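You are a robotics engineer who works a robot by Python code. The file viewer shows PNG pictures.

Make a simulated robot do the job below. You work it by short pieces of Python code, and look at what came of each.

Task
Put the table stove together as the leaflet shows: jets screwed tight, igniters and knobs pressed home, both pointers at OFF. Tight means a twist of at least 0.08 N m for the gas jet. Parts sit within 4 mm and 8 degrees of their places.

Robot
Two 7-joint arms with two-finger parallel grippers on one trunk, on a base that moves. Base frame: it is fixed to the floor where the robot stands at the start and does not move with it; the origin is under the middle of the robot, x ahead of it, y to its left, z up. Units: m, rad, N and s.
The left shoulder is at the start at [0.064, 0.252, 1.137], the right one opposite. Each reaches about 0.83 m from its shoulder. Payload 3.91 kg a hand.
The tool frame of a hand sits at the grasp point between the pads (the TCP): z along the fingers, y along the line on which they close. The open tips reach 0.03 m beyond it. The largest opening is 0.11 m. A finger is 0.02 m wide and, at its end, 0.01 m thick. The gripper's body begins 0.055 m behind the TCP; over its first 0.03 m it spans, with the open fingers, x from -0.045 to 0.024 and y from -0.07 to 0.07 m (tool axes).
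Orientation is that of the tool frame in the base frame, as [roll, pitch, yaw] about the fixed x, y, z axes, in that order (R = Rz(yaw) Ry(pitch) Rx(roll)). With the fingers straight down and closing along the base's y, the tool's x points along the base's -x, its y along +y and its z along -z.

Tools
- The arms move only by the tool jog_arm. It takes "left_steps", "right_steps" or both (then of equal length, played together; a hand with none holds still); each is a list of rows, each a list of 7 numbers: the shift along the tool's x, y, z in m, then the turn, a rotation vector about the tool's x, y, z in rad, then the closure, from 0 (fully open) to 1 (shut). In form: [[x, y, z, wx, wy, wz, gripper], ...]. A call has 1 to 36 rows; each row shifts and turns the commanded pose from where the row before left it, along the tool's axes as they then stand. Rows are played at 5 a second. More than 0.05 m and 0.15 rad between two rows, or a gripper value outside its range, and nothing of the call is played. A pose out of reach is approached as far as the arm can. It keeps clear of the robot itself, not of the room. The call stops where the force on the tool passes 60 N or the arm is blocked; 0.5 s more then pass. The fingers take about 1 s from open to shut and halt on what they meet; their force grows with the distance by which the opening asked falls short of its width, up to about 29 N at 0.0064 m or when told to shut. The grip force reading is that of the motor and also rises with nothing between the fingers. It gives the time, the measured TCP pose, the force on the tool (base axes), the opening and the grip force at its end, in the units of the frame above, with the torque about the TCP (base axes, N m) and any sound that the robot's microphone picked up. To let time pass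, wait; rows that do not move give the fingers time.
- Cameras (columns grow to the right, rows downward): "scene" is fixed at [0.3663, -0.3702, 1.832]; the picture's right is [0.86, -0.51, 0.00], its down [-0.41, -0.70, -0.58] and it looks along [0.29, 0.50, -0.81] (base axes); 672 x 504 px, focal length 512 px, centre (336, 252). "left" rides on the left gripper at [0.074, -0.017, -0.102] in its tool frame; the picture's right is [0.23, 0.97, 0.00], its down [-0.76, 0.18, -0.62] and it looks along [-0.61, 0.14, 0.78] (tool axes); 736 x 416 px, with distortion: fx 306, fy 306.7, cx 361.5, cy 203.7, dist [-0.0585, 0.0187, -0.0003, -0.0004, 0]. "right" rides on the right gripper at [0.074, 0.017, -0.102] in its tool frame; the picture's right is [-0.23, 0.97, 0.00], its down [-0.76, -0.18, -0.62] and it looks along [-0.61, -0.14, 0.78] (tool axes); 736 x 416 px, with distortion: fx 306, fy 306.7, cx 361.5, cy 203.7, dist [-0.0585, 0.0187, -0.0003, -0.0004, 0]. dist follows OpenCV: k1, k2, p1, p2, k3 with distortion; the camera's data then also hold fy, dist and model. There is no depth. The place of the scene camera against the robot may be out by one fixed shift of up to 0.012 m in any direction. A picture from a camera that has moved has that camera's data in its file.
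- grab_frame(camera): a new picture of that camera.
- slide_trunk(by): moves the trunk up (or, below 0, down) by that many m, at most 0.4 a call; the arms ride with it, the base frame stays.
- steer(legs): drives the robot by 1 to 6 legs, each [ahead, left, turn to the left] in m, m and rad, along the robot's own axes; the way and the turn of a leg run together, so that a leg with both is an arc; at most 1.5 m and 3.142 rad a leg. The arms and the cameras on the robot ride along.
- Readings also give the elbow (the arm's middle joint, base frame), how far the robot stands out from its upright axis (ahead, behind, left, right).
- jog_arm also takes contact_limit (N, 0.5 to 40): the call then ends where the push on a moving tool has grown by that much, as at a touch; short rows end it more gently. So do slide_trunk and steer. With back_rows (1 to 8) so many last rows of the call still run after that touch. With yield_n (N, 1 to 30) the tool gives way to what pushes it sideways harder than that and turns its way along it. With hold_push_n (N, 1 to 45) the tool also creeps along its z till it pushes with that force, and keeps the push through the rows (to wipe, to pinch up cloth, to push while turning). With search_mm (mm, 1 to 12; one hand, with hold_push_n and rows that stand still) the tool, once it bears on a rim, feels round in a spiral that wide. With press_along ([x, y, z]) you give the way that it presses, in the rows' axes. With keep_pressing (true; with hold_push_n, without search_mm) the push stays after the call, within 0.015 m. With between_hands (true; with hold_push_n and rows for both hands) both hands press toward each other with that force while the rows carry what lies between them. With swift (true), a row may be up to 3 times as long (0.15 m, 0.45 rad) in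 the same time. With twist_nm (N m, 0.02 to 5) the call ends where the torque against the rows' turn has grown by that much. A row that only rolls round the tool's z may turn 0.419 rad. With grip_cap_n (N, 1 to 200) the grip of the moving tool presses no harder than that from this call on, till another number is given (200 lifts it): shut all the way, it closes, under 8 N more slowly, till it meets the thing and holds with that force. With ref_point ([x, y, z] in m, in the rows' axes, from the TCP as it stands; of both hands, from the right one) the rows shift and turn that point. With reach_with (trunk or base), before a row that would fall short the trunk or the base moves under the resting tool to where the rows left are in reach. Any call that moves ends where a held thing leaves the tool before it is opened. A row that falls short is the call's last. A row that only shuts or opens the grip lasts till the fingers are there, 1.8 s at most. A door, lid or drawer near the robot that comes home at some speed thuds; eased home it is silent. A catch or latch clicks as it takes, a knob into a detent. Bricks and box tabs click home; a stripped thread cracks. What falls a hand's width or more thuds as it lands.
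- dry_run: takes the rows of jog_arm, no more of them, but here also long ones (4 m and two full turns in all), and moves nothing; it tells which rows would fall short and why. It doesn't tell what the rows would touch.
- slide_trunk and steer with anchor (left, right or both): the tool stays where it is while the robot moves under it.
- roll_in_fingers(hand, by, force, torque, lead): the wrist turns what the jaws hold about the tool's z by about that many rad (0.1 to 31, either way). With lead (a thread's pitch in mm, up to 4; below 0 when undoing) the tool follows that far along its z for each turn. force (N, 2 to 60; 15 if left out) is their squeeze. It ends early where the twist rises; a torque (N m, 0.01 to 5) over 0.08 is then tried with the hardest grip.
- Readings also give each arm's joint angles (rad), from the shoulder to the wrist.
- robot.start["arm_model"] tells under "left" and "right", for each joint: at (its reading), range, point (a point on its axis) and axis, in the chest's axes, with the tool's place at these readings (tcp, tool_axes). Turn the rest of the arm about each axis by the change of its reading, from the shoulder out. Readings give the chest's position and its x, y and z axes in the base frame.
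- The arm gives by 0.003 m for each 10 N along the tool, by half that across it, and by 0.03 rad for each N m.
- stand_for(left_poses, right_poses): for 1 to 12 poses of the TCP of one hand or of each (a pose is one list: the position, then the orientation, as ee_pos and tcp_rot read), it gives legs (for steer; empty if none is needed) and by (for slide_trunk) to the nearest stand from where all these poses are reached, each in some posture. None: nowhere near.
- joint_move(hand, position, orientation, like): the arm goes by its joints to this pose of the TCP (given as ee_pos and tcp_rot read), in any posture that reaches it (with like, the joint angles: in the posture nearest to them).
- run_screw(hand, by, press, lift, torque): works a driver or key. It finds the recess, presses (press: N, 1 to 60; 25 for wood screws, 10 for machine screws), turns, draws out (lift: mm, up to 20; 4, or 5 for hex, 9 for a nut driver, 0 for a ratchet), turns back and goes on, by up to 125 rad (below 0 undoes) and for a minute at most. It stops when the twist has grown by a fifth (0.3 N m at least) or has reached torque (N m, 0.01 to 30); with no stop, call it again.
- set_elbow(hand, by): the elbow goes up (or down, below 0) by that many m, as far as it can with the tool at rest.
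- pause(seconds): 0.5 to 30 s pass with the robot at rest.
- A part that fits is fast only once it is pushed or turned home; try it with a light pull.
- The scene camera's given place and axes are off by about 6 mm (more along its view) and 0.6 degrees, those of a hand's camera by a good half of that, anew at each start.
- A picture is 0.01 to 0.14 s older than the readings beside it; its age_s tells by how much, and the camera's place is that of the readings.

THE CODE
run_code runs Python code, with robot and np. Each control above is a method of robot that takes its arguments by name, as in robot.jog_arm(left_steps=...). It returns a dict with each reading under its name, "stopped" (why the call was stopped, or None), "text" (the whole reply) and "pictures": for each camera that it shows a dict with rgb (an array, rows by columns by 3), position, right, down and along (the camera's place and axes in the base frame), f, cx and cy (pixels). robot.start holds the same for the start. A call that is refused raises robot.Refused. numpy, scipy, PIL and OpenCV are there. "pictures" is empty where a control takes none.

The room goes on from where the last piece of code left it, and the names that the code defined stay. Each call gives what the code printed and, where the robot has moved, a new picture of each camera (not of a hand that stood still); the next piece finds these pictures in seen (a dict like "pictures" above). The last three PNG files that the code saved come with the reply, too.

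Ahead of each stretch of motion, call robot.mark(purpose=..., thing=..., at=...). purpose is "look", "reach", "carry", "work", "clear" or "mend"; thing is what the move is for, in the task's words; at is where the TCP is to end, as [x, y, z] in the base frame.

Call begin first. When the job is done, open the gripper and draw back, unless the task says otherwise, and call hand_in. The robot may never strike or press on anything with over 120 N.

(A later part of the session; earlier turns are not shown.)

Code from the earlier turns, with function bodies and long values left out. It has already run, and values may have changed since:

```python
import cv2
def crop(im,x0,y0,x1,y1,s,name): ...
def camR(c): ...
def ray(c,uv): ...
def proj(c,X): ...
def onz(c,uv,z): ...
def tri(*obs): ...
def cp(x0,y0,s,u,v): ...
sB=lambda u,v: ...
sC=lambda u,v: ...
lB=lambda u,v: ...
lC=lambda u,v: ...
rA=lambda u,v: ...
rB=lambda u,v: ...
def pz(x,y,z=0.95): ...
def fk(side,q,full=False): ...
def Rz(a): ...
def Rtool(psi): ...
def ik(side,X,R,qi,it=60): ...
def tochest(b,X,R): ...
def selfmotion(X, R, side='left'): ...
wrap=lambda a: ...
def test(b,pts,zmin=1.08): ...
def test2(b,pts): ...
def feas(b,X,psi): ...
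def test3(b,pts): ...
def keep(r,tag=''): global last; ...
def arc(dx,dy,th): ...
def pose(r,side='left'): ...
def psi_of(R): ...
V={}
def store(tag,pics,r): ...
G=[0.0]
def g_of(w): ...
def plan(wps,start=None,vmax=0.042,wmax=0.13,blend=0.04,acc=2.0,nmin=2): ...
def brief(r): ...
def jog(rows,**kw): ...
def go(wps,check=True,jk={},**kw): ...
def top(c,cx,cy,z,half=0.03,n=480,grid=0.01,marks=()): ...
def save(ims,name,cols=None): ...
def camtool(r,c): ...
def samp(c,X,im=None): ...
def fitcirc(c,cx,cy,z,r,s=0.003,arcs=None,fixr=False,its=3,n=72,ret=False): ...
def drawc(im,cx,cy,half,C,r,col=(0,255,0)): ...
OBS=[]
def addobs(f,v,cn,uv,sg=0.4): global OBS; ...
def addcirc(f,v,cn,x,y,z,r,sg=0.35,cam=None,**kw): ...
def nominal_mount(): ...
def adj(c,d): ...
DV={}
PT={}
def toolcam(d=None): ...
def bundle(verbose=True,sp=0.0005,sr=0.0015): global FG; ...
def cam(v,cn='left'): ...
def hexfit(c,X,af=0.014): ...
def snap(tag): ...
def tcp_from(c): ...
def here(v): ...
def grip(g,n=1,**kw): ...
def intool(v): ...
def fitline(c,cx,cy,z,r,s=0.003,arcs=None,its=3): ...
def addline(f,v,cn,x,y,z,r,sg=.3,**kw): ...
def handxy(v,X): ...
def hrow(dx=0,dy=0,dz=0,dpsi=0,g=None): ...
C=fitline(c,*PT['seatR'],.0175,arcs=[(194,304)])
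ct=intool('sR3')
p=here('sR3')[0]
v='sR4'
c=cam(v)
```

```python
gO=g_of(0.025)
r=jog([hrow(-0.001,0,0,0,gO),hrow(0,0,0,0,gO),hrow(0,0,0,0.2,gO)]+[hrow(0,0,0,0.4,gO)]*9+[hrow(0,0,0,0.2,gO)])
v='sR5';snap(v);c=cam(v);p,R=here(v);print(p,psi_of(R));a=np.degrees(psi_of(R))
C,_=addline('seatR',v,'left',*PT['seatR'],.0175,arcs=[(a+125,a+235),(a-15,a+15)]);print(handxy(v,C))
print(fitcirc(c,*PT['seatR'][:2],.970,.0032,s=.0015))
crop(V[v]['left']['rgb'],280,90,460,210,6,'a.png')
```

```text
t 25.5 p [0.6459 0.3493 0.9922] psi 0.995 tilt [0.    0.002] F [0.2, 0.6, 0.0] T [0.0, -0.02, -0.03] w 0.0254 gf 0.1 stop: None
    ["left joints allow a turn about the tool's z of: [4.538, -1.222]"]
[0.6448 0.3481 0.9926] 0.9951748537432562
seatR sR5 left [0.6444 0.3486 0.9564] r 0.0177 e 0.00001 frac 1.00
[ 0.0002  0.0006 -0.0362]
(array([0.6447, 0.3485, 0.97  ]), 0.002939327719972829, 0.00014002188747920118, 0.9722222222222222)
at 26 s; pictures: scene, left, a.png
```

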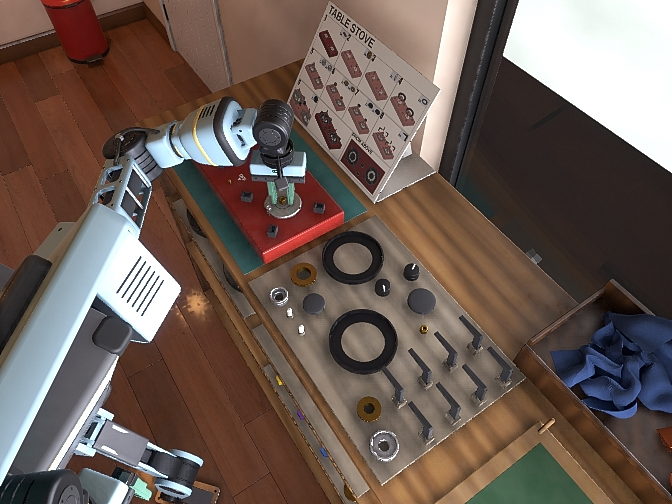

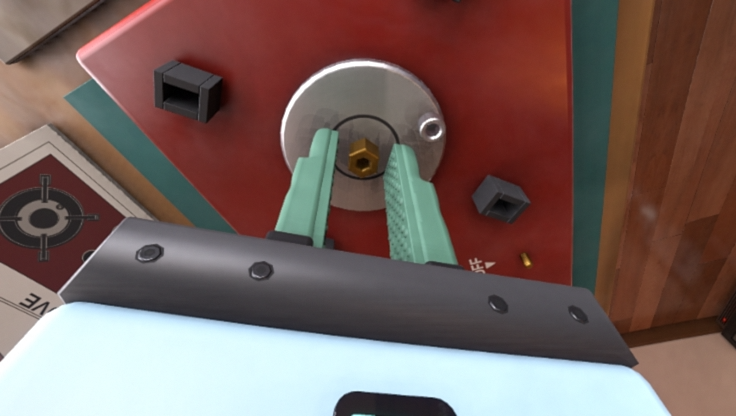

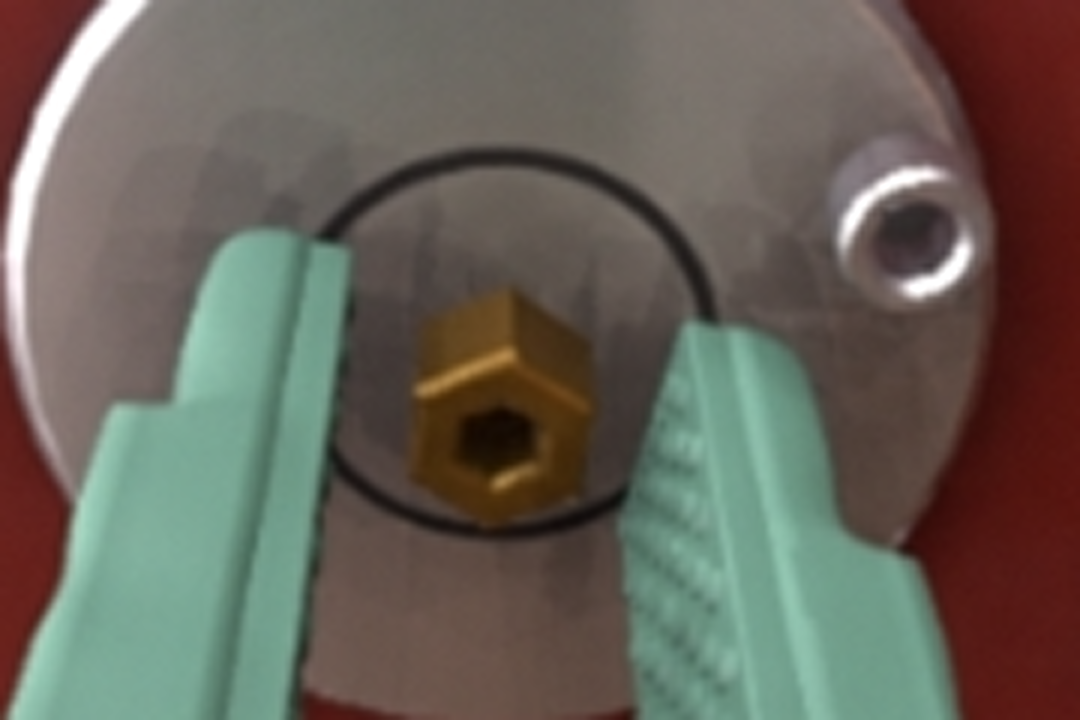

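```python
robot.mark(purpose='work',thing='gas jet',at=[0.645,0.348,0.990])
r=keep(robot.roll_in_fingers(hand='left',by=22,torque=0.13,lead=1.0));brief(r)
v='sR6';snap(v);c=cam(v);p,R=here(v);print(p,psi_of(R));a=np.degrees(psi_of(R))
C,_=addline('seatR',v,'left',*PT['seatR'],.0175,arcs=[(a+125,a+235),(a-15,a+15)]);print(handxy(v,C))
print(fitcirc(c,*PT['seatR'][:2],.969,.0032,s=.0015))
crop(V[v]['left']['rgb'],280,90,460,210,6,'a.png')
```

```text
t 77.3 p [0.6452 0.3496 0.9899] psi -1.114 tilt [-0.009  0.011] F [0.4, 0.1, 0.3] T [0.02, 0.04, 0.0] w 0.0259 gf 0.0 stop: the twist at the wrist rose to the torque asked for
    ['fingers rolled: 15.446', 'strokes: 7', 'stopped: the twist at the wrist rose to the torque asked for']
[0.6461 0.3499 0.9911] -1.1130739218899974
seatR sR6 left [0.6461 0.3492 0.9564] r 0.0177 e 0.00001 frac 1.00
[ 0.0006  0.0001 -0.0348]
(array([0.6461, 0.3493, 0.969 ]), 0.0034116274711531694, 0.00016047244716741078, 0.9166666666666666)
at 77 s; pictures: scene, left, a.png
```

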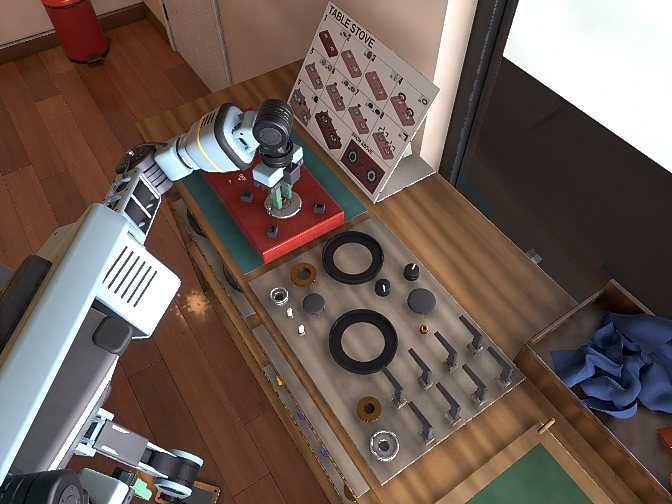

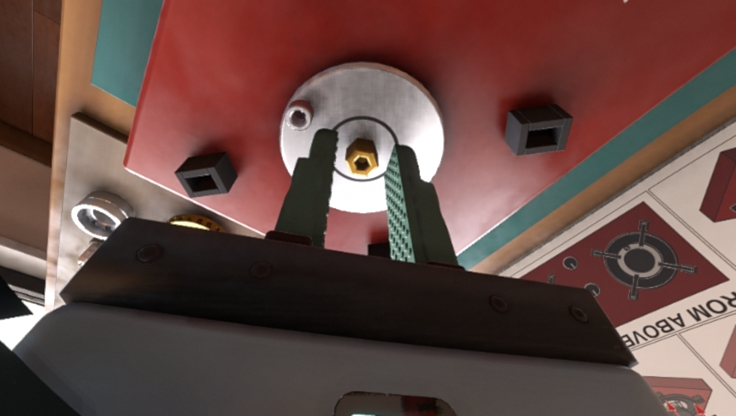

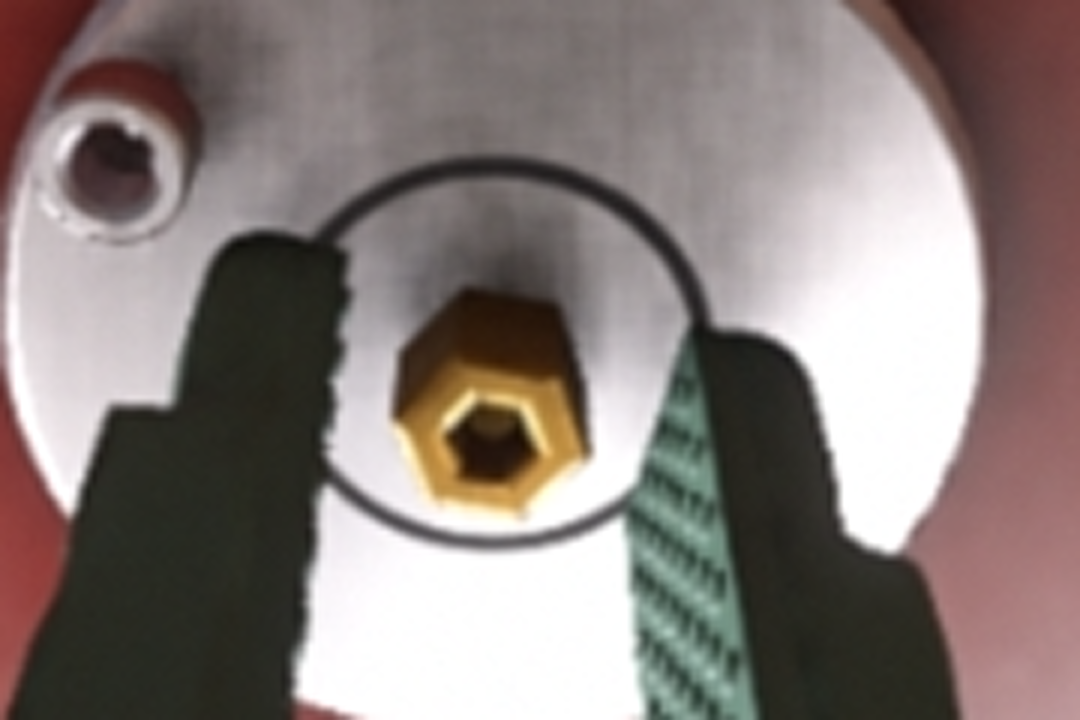

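```python
def hexdraw(im,cx,cy,half,C,rc,a0,col=(0,255,0)):
    n=im.shape[0];k=n/(2*half)
    for a in a0+np.arange(6)*np.pi/3:
        cv2.drawMarker(im,(int(round((n-1)/2-(C[1]+rc*np.sin(a)-cy)*k)),int(round((n-1)/2-(C[0]+rc*np.cos(a)-cx)*k))),col,cv2.MARKER_CROSS,10,1)
    return im
ims=[]
for v in ['sR5','sR6']:
    c=cam(v);a=np.degrees(psi_of(here(v)[1]));C=fitline(c,*PT['seatR'],.0175,arcs=[(a+125,a+235),(a-15,a+15)])[0]
    ims.append(drawc(top(c,*C,.02,600,.005),C[0],C[1],.02,C,.0075))
    ims.append(drawc(top(c,C[0],C[1],C[2]+.012,.02,600,.005),C[0],C[1],.02,C,.0075))
save(ims,'a.png',2)
crop(V['sR6']['left']['rgb'],470,130,736,400,4,'b.png')
```

```text
at 77 s; pictures: a.png, b.png
```

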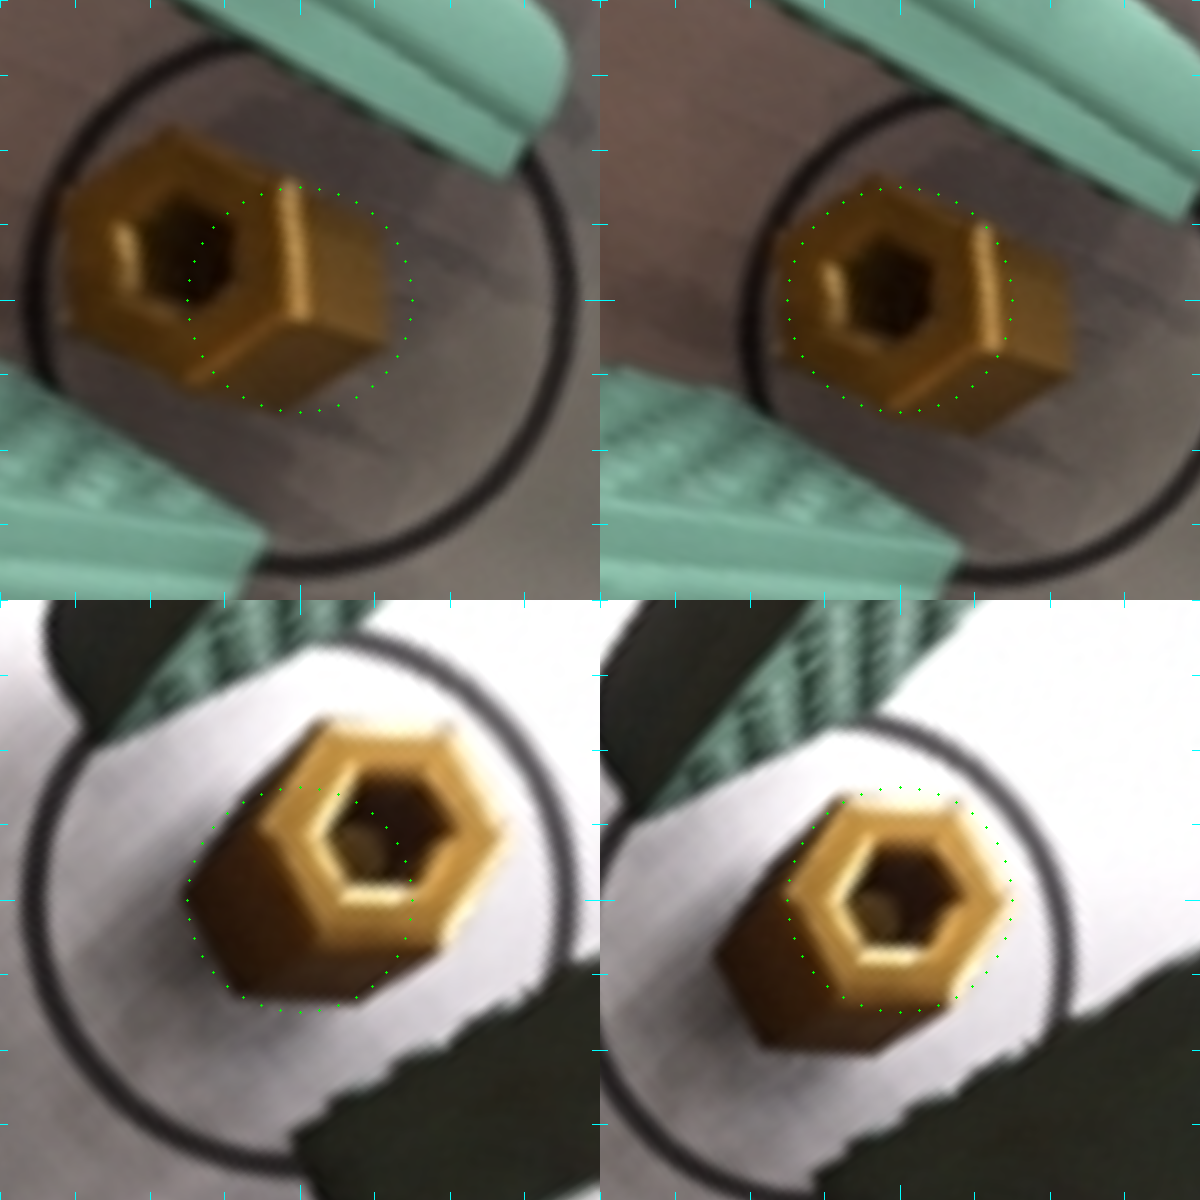

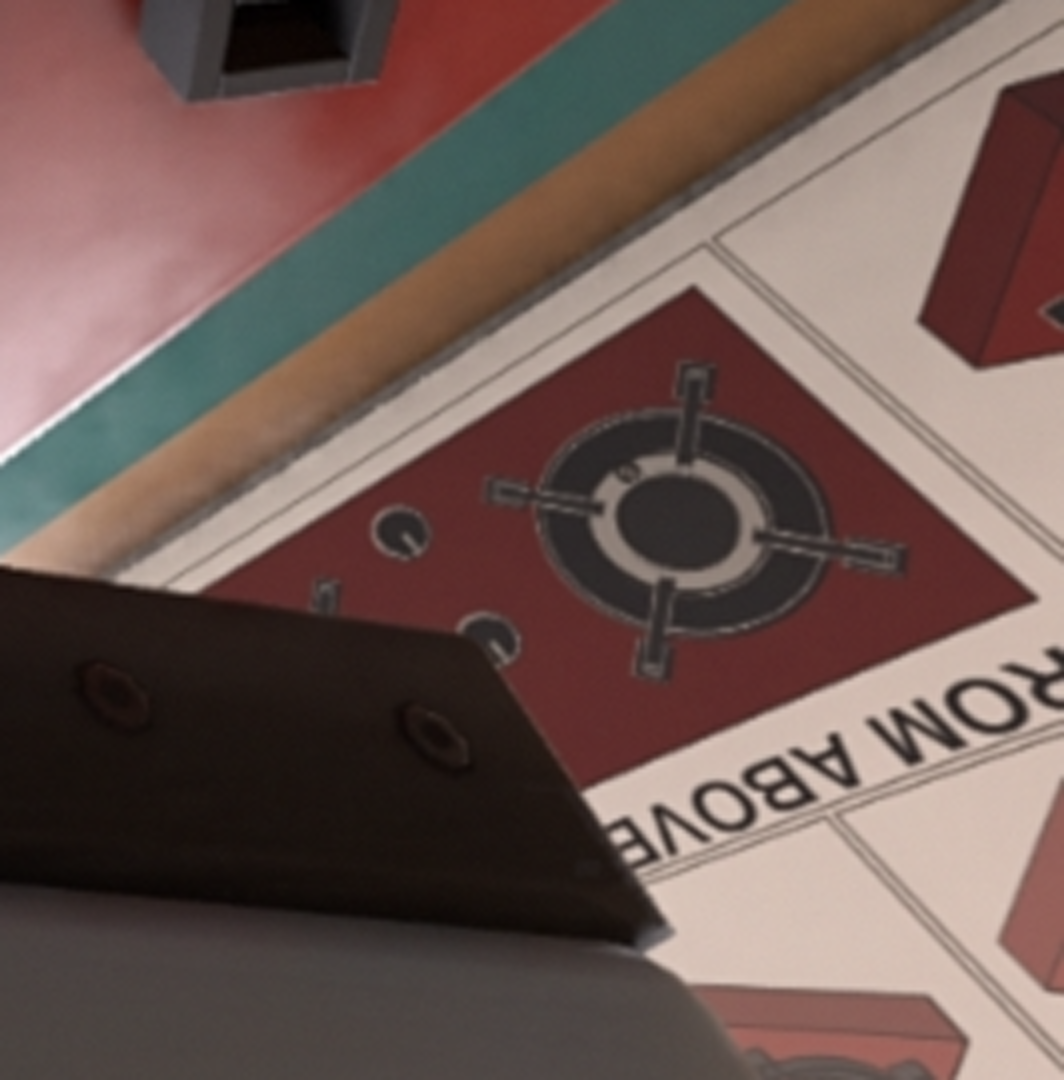

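```python
sc=cam('start','scene');c1=cam('st1')
V['start']['scene']['rgb']=np.mean(ims_,0).astype(np.uint8) if 'ims_' in globals() else V['start']['scene']['rgb']
st=lambda u,v:cp(260,60,4,u,v)
addobs('jet2','st1','left',st(736,396),.5);addobs('jet2','start','scene',sC(715,453)[1],.6)
addobs('ignR','sR5','left',cp(280,90,6,912,233),.35);addobs('ignR','sR6','left',cp(280,90,6,111,168),.35)
tipsL={'s1':(476,240),'s2':(582,372),'s3':(674,486),'s4':(753,586),'s5':(299,373),'s6':(409,487),'s7':(505,586),'s8':(590,678)}
tipsS={'s1':(558,613),'s2':(660,538),'s3':(765,470),'s4':(864,405),'s5':(660,750),'s6':(772,674),'s7':(877,601),'s8':(977,531)}
for k in tipsL: print(k,tri((c1,st(*tipsL[k])),(sc,sC(*tipsS[k])[1])))
addcirc('capL','st1','left',*onz(c1,st(899,385),.922),.029,cam=c1,arcs=[(30,200)],s=.002);addcirc('capL','start','scene',*onz(sc,sC(707,341)[1],.922),.029,cam=sc,s=.002,arcs=[(-30,150)],fixr=True)
bundle(False);print(PT['jet2'],PT['capL'],PT['ignR'],PT['seatR'])
save([top(c1,.72,-.13,.965,.15,700,.05),top(sc,.72,-.13,.965,.15,700,.05)],'a.png')
print(hexfit(cam('st1'),onz(cam('st1'),st(736,396),.9185),.013))
```

```text
s1 (array([ 0.6267, -0.0964,  0.9548]), [0.0011, 0.0011])
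s2 (array([ 0.6856, -0.0916,  0.9613]), [0.0007, 0.0007])
s3 (array([ 0.7482, -0.0878,  0.9602]), [0.0011, 0.0011])
s4 (array([ 0.8096, -0.0842,  0.9606]), [0.0013, 0.0013])
s5 (array([ 0.629 , -0.1726,  0.9611]), [0.0007, 0.0007])
s6 (array([ 0.6913, -0.1694,  0.9601]), [0.001, 0.001])
s7 (array([ 0.7527, -0.1657,  0.9597]), [0.0012, 0.0012])
s8 (array([ 0.8132, -0.1623,  0.9624]), [0.0008, 0.0008])
capL st1 left [ 0.7825 -0.0031  0.922 ] r 0.0310 e 0.00023 frac 0.91
capL start scene [ 0.7839 -0.0014  0.922 ] r 0.0290 e 0.00025 frac 0.86
[ 0.7502 -0.0551  0.9223] [ 0.7822 -0.0028  0.9233] [0.6108 0.3462 0.9625] [0.6456 0.3487 0.9563]
-0.5061454830783556
at 77 s; pictures: a.png
```

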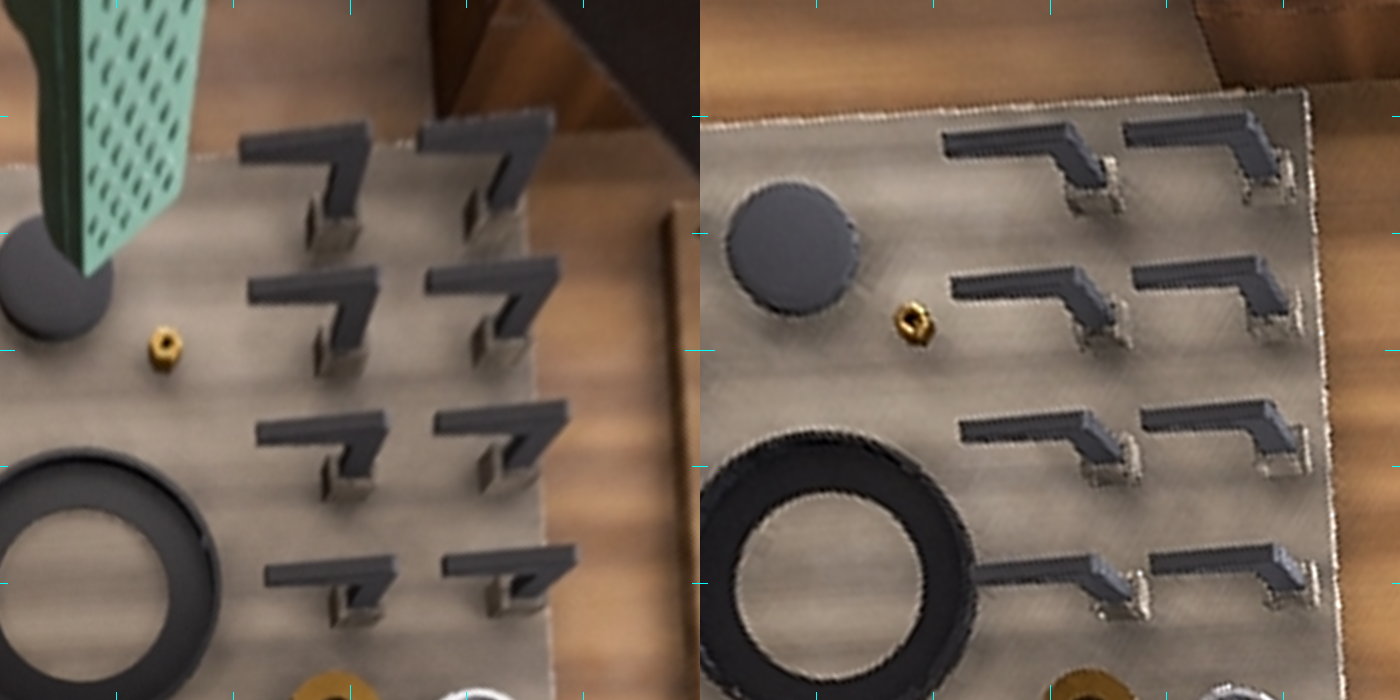

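```python
ZT=0.9085
J2=onz(cam('st1'),st(736,396),ZT+.012);print(J2)
p,R=here('sR6');G[0]=g_of(0.0259)
robot.mark(purpose='reach',thing='gas jet',at=[J2[0],J2[1],0.975])
r=go([((p[0],p[1],1.04),None,None),((J2[0],J2[1],1.04),-1.55,None),((J2[0],J2[1],0.975),-1.55,None)],start=(p,R))
v='j2h';snap(v);c=cam(v);print(here(v)[0])
print(fitcirc(c,*J2,.0032,s=.002),hexfit(c,J2,.013))
crop(c['rgb'],200,20,560,240,4,'a.png')
```

```text
[ 0.7515 -0.0552  0.9205]
t 80.7 p [ 0.7511 -0.0552  0.9739] psi -1.550 tilt [-0.003 -0.001] F [-0.2, 0.0, -0.6] T [0.0, -0.07, -0.01] w 0.0259 gf 0.1 stop: None
    ["left joints allow a turn about the tool's z of: [2.443, -3.491]"]
[ 0.7519 -0.0554  0.9754]
(array([ 0.7525, -0.0548,  0.9205]), 0.0029948576485922763, 0.0002347506355357867, 0.9444444444444444) 0.4014257279586958
at 81 s; pictures: scene, left, a.png
```

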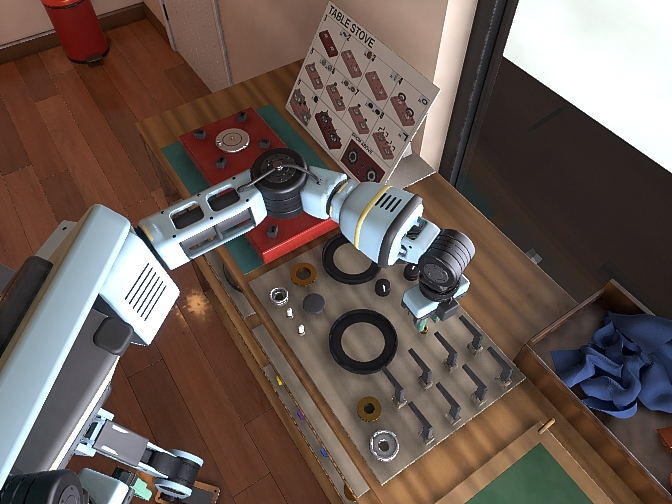

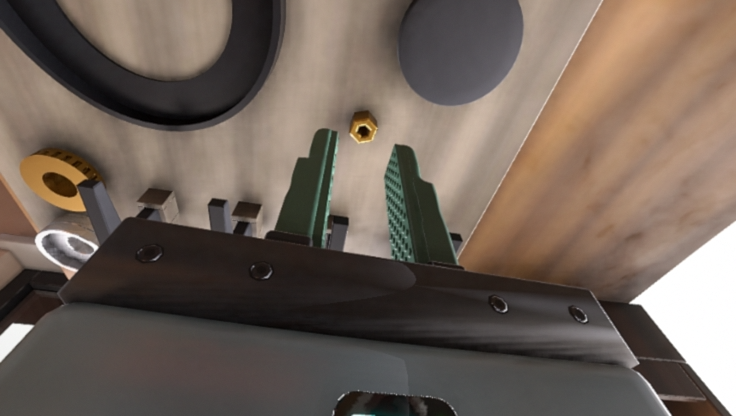

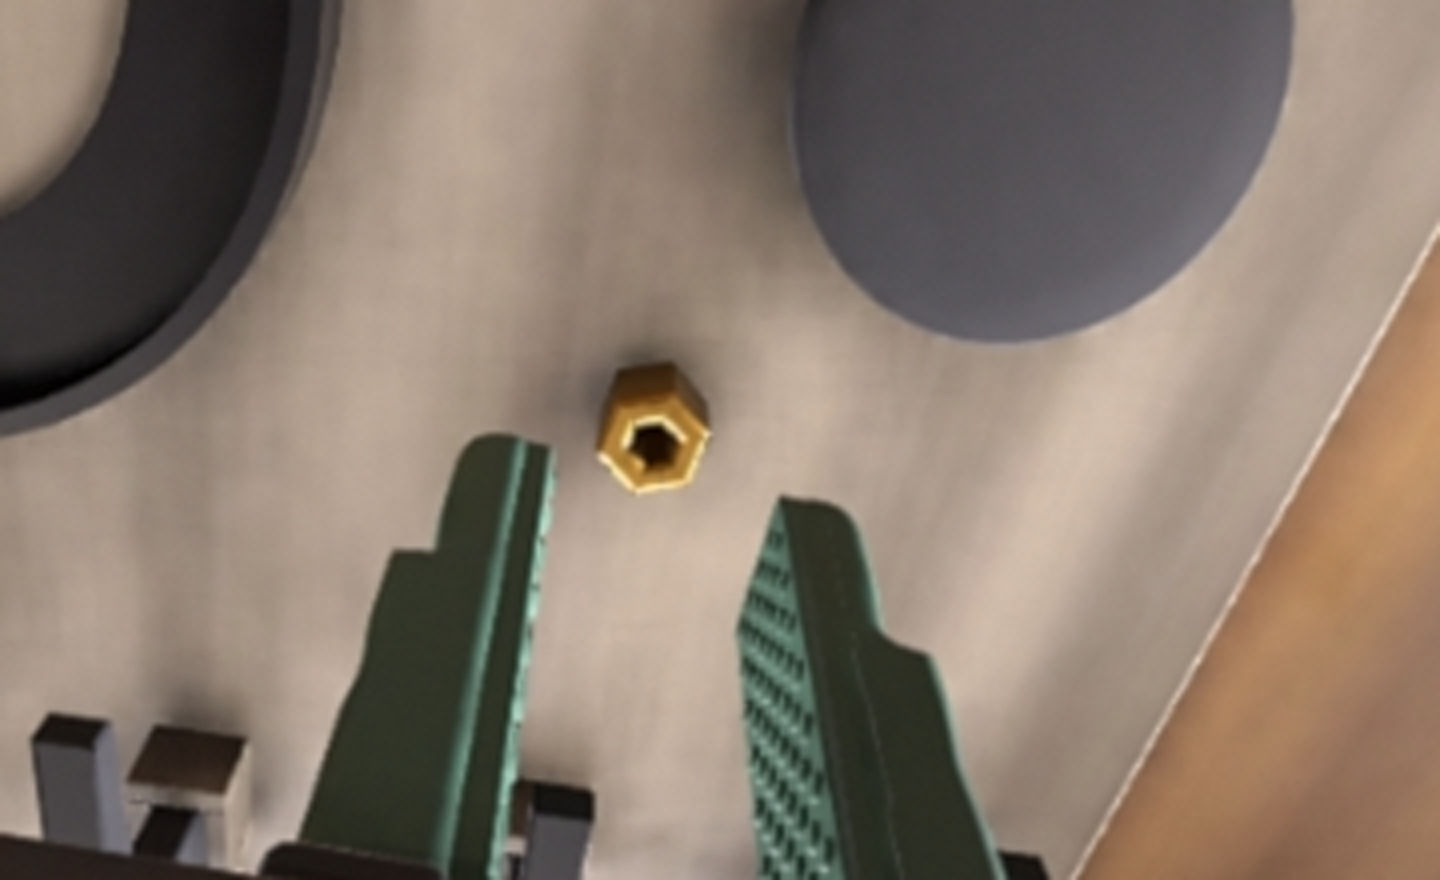

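```python
v='j2h';c=cam(v)
addobs('jet2',v,'left',cp(200,20,4,654,443),.35)
addcirc('capL',v,'left',*PT['capL'],.030,cam=c,s=.002,arcs=[(-200,20)])
addcirc('crownS',v,'left',*PT['crownS'],.0095,cam=c,s=.002)
bundle(False);print(PT['jet2'],PT['capL'],PT['crownS'],here(v)[0],DV[(v,'left')])
c=cam(v);X=onz(c,cp(200,20,4,654,443),ZT+.012);print(X)
save([drawc(top(c,*X,.015,500,.005),X[0],X[1],.015,X,.0075),drawc(top(c,X[0],X[1],ZT,.015,500,.005),X[0],X[1],.015,X,.0075)],'a.png')
```

```text
capL j2h left [0.7817 0.0013 0.9233] r 0.0316 e 0.00025 frac 0.70
crownS j2h left [ 0.5716 -0.1362  0.923 ] r 0.0096 e 0.00012 frac 0.96
[ 0.7524 -0.0551  0.9198] [0.7835 0.     0.9183] [ 0.5722 -0.1357  0.9228] [ 0.7521 -0.0558  0.9753] [ 0.0001  0.0003  0.0003 -0.0003 -0.0005  0.0022]
[ 0.7524 -0.0548  0.9205]
at 81 s; pictures: a.png
```

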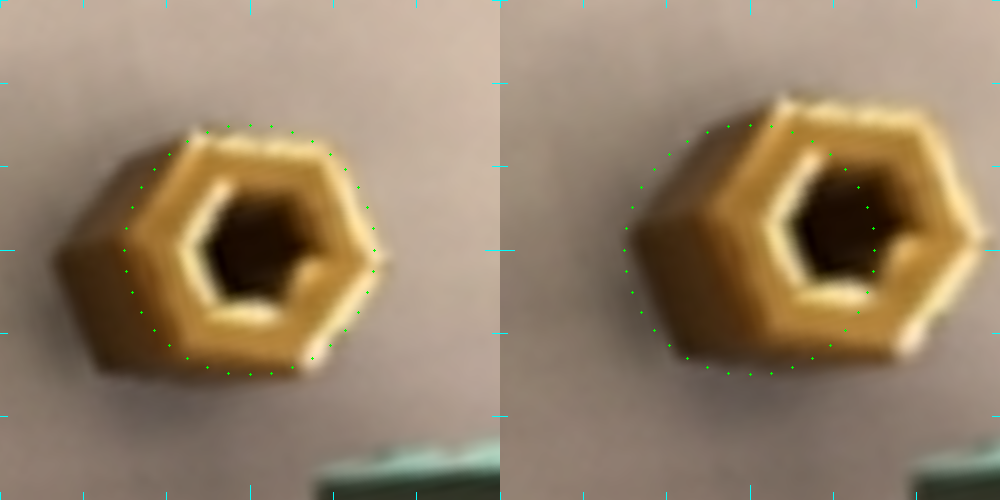

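```python
X=np.array([0.7524,-0.0553,0.92])
robot.mark(purpose='reach',thing='gas jet',at=[X[0],X[1],0.9425])
r=go([((X[0],X[1],0.9425),-1.65,None)],start=here('j2h'),vmax=0.015)
v='j2g';snap(v);c=cam(v)
C=fitcirc(c,*X,.0032,s=.002);print(C,here(v)[0],handxy(v,C[0]))
crop(c['rgb'],280,90,460,210,6,'a.png')
assert C[3]>0.6 and np.abs(handxy(v,C[0])[:2]).max()<0.0015
r=grip(1.0)
assert 0.012<r['left_gripper_width']<0.017
SL=onz(cam('sR1'),[o[3] for o in OBS if o[:2]==('seatL','sR1')][0],PT['seatR'][2]);print(SL)
robot.mark(purpose='carry',thing='gas jet',at=[SL[0],SL[1],1.02])
r=go([((X[0],X[1],1.04),-1.65,None),((0.66,0.3,1.05),-0.3,None),((SL[0],SL[1],1.05),0.8,None),((SL[0],SL[1],1.015),0.8,None)],start=here(v))
v='sL1';snap(v);c=cam(v);a=np.degrees(.8)
print(here(v)[0],fitline(c,*SL,.0235,arcs=[(a+115,a+245)]))
crop(c['rgb'],240,30,520,230,5,'b.png')
```

```text
t 82.0 p [ 0.7514 -0.0534  0.9439] psi -1.649 tilt [0.001 0.004] F [-0.3, 0.4, 0.0] T [-0.02, -0.02, -0.04] w 0.0259 gf 0.1 stop: None
    ["left joints allow a turn about the tool's z of: [2.443, -3.491]"]
(array([ 0.7512, -0.0545,  0.92  ]), 0.003342195978216215, 0.0001799381666841614, 0.9027777777777778) [ 0.7514 -0.0536  0.944 ] [ 0.001 -0.    -0.024]
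t 82.6 p [ 0.7514 -0.0535  0.9439] psi -1.649 tilt [0.001 0.004] F [0.6, 0.2, 0.2] T [0.01, -0.01, 0.0] w 0.0154 gf 28.9 stop: None
    ["left joints allow a turn about the tool's z of: [2.443, -3.491]"]
[0.6304 0.5987 0.9562]
t 87.8 p [0.6311 0.5977 1.0112] psi 0.801 tilt [0.005 0.003] F [0.9, 0.5, 0.4] T [0.0, 0.03, 0.02] w 0.0154 gf 28.8 stop: None
    ["left joints allow a turn about the tool's z of: [3.665, -2.269]"]
[0.631  0.599  1.0126] (array([0.631 , 0.5994, 0.9562]), 0.02348777139631296, 0.00013688104423198455, 1.0)
at 88 s; pictures: scene, left, a.png, b.png
```

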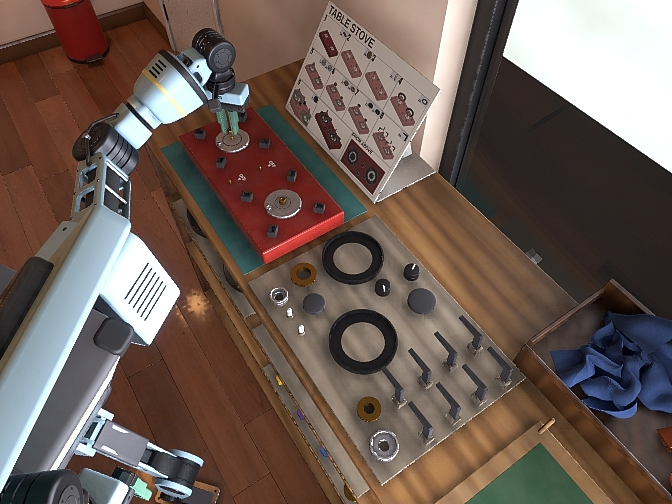

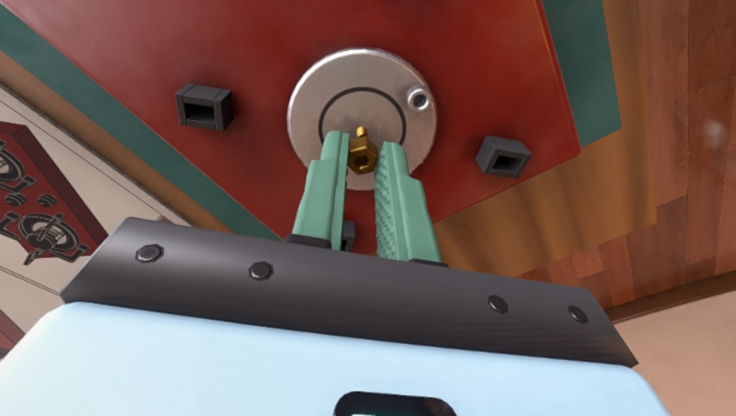

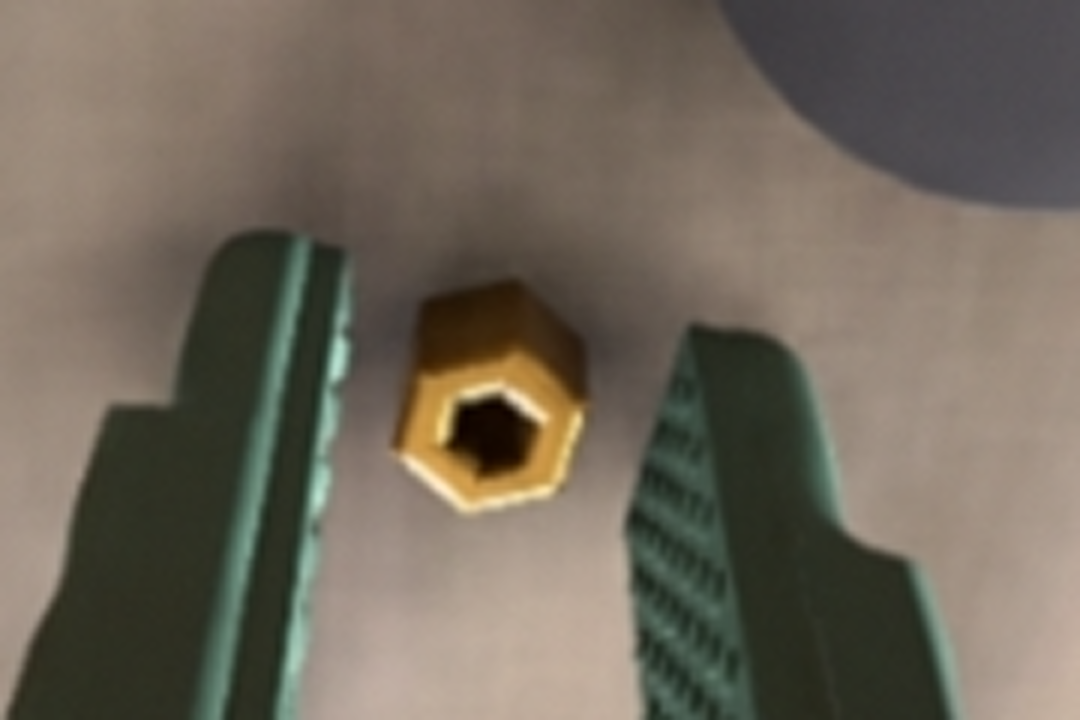

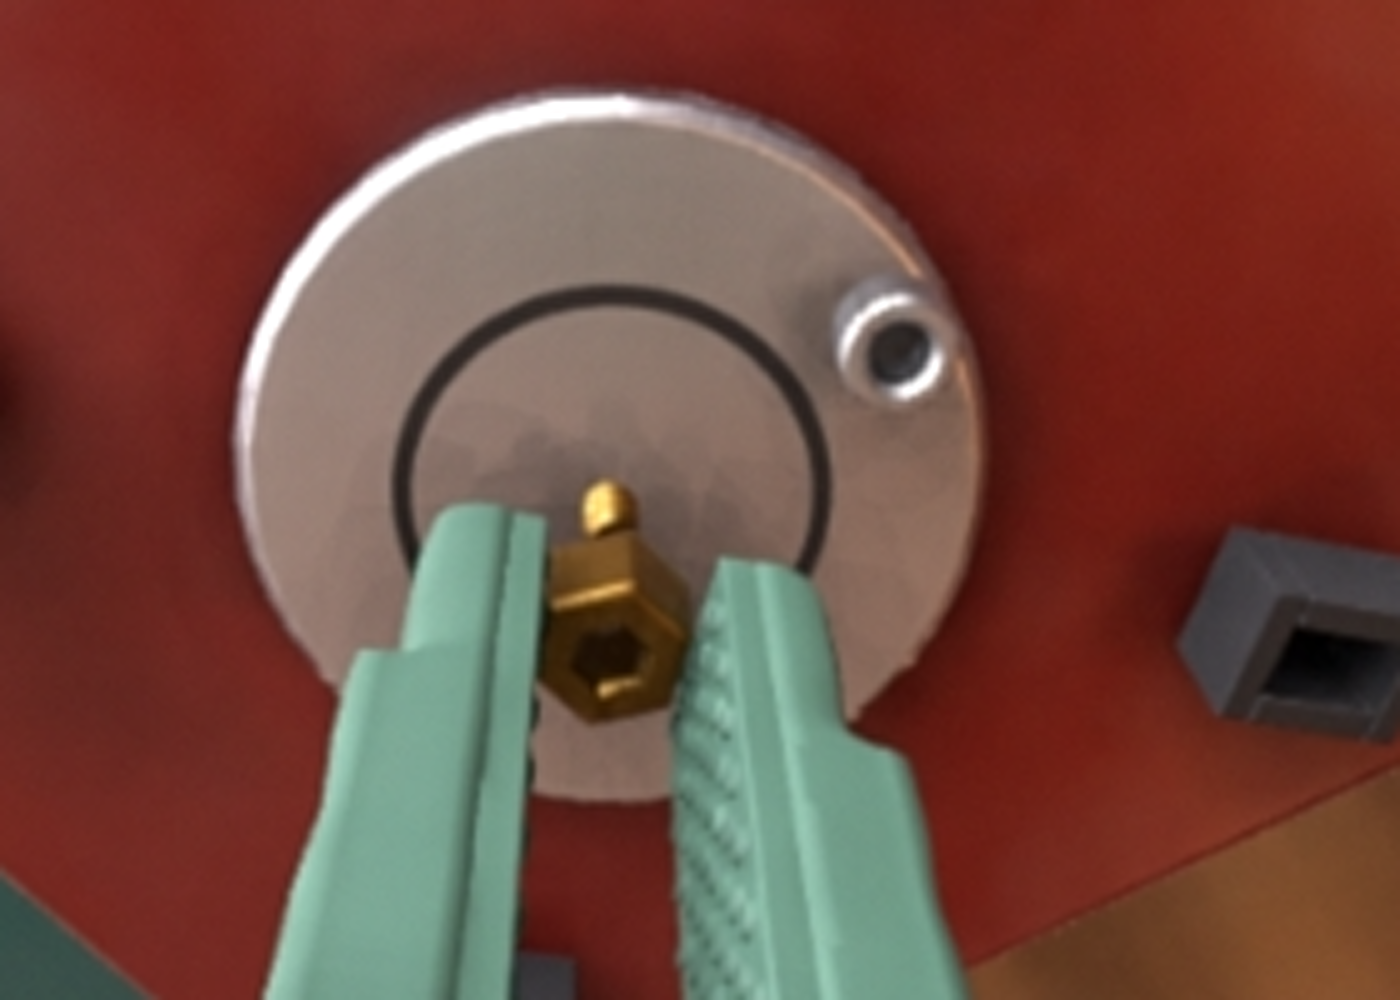

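```python
def ranged(ct,C,rfit,rtrue):
    o=ct['position'];return o+(C-o)*rtrue/rfit
ct=intool('sL1')
C,rr,e,fr=fitline(ct,0,0,-0.057,.0235,arcs=[(110,250)]);print(C,rr,ranged(ct,C,rr,.0237))
print(fitcirc(ct,0,0,-0.023,.0032,s=.0015))
save([drawc(top(ct,0,0,-.023,.015,500,.005),0,0,.015,[0,0],.0075),drawc(top(ct,0,0,-.035,.015,500,.005),0,0,.015,[0,0],.0075),drawc(top(ct,0,0,-.0577,.015,500,.005),0,0,.015,[0,0],.0025)],'a.png')
addline('seatL','sL1','left',*SL,.0235,arcs=[(160,290)])
addobs('ignL','sL1','left',cp(240,30,5,895,350),.35);addobs('ignL','sR1','left',cp(480,20,5,1225,573),.5);addobs('ignL','start','left',lC(934,521)[1],.5)
bundle(False);print(PT['seatL'],PT['ignL'],PT['seatR'],PT['ignR'])
```

```text
[ 0.0003  0.0001 -0.057 ] 0.023426854150769828 [ 0.0012  0.0003 -0.0589]
(array([-0.0001, -0.0007, -0.023 ]), 0.0029973070363565942, 0.0002304978492679373, 0.7222222222222222)
seatL sL1 left [0.6309 0.5994 0.9562] r 0.0235 e 0.00009 frac 1.00
[0.6309 0.5995 0.9551] [0.5958 0.5966 0.9627] [0.6456 0.3486 0.9561] [0.6109 0.3462 0.9623]
at 88 s; pictures: a.png
```

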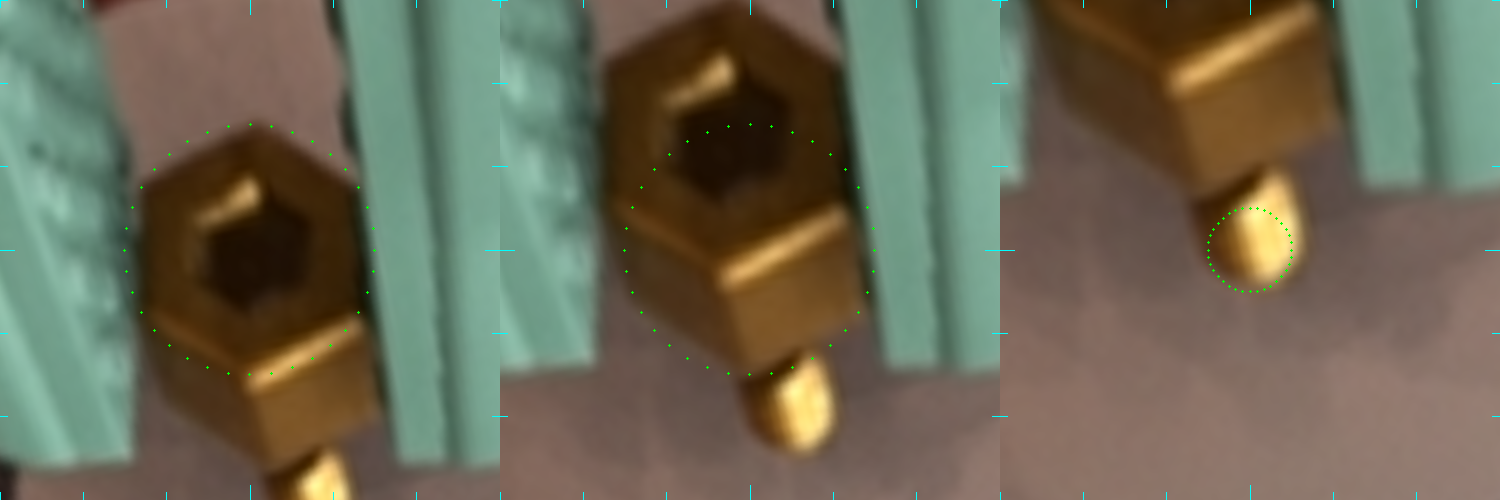

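```python
robot.mark(purpose='carry',thing='gas jet',at=[0.631,0.599,0.999])
r=jog([hrow(.0004,.0002,-.005),hrow(dz=-.004)]+[hrow(dz=-.0015)]*7,contact_limit=3)
snap('sL2');print(here('sL2')[0])
assert r['stopped']
robot.mark(purpose='work',thing='gas jet',at=[0.631,0.599,0.996])
r=jog([hrow()]*3+[hrow(dpsi=-0.15)]+[hrow(dpsi=-0.3)]*10+[hrow(dpsi=-0.15)],hold_push_n=5,twist_nm=0.15)
v='sL3';snap(v);print(here(v)[0]);crop(V[v]['left']['rgb'],280,90,460,210,6,'a.png')
ct=intool(v);C,rr,e,fr=fitline(ct,0,0,-0.04,.0237,arcs=[(115,245),(-10,10)]);print(C,rr,ranged(ct,C,rr,.0237));print(fitcirc(ct,0,0,-0.023,.0032,s=.0015))
```

```text
t 89.9 p [0.6313 0.5972 0.9968] psi 0.800 tilt [0.    0.002] F [0.0, 0.1, 0.3] T [0.0, 0.03, -0.02] w 0.0152 gf 29.3 stop: stopped in row 8 (left hand): the force on the tool changed by as much as was asked; the commanded pose now lies on the row's line, as far along as the tool got
    ["left joints allow a turn about the tool's z of: [3.665, -2.269]", "stopped in row 8 (left hand): the force on the tool changed by as much as was asked; the commanded pose now lies on the row's line, as far along as the tool got"]
[0.6313 0.5973 0.9977]
t 93.3 p [0.6305 0.5979 0.9949] psi -2.500 tilt [0.001 0.001] F [-1.5, 1.3, 2.5] T [0.0, 0.01, -0.01] w 0.0152 gf 28.6 stop: None
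    ["left joints allow a turn about the tool's z of: [0.349, -5.585]"]
[0.6306 0.599  0.9941]
[ 0.0012 -0.     -0.04  ] 0.02349145616709695 [ 0.0019  0.0001 -0.0413]
(array([-0.0001,  0.0001, -0.023 ]), 0.003339301512535707, 0.00014832209279852038, 0.9166666666666666)
at 93 s; pictures: scene, left, a.png
```

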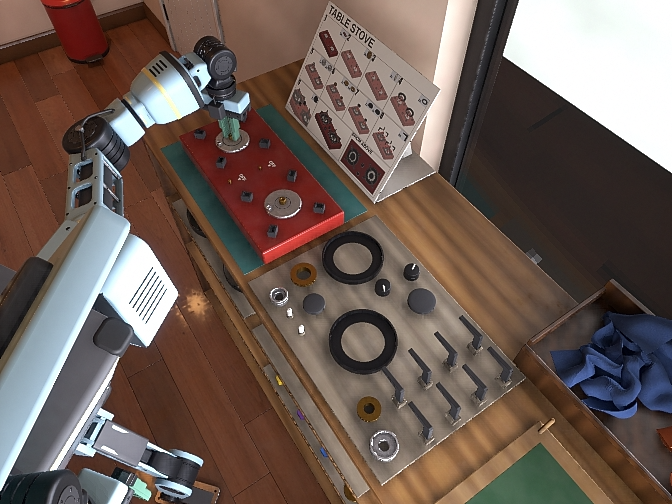

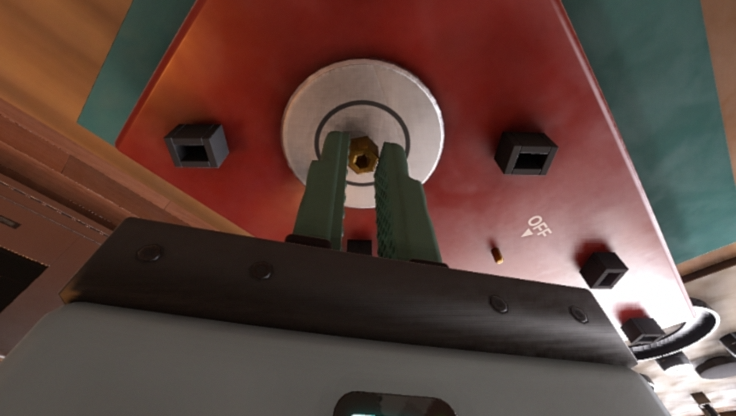

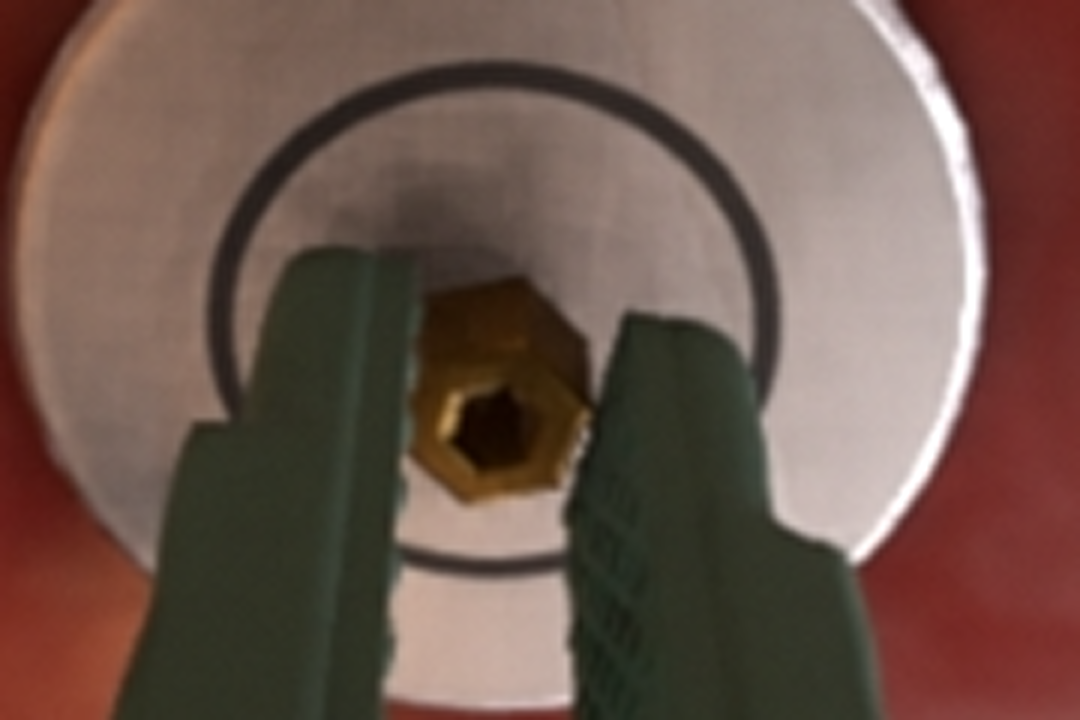

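```python
r=jog([hrow(0.001,-.0003,0,0,gO),hrow(0,0,-.0005,0,gO),hrow(0,0,0,0.2,gO)]+[hrow(0,0,0,0.4,gO)]*6+[hrow(0,0,0,0.2,gO)])
v='sL4';snap(v);ct=intool(v);C,rr,e,fr=fitline(ct,0,0,-0.038,.0235,arcs=[(120,240),(-12,12)]);X=ranged(ct,C,rr,.0235);print(C,rr,X)
assert np.abs(X[:2]).max()<0.0012 and -0.041<X[2]<-0.0345
r=keep(robot.roll_in_fingers(hand='left',by=24,torque=0.13,lead=0.9));brief(r)
v='sL5';snap(v);ct=intool(v);C,rr,e,fr=fitline(ct,0,0,-0.036,.0235,arcs=[(120,240),(-12,12)]);C=ranged(ct,C,rr,.0235);print(C,rr)
save([drawc(top(ct,*C,.02,600,.005),C[0],C[1],.02,C,.0075),drawc(top(ct,C[0],C[1],C[2]+.012,.02,600,.005),C[0],C[1],.02,C,.0075)],'a.png')
```

```text
t 95.6 p [0.6309 0.5982 0.9926] psi 0.306 tilt [-0.001  0.002] F [-0.6, -0.4, -0.1] T [-0.01, -0.01, -0.02] w 0.0252 gf 0.1 stop: None
    ["left joints allow a turn about the tool's z of: [3.142, -2.793]"]
[ 0.0007  0.0005 -0.038 ] 0.023537693209969 [ 0.0006  0.0005 -0.0378]
t 154.3 p [0.6294 0.5994 0.9911] psi 0.192 tilt [-0.    -0.011] F [-0.1, 0.8, -0.8] T [0.01, -0.02, 0.01] w 0.0247 gf 0.1 stop: the twist at the wrist rose to the torque asked for
    ['fingers rolled: 15.429', 'strokes: 8', 'stopped: the twist at the wrist rose to the torque asked for']
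[ 0.0008  0.0002 -0.0372] 0.023296958402266248
at 154 s; pictures: scene, left, a.png
```

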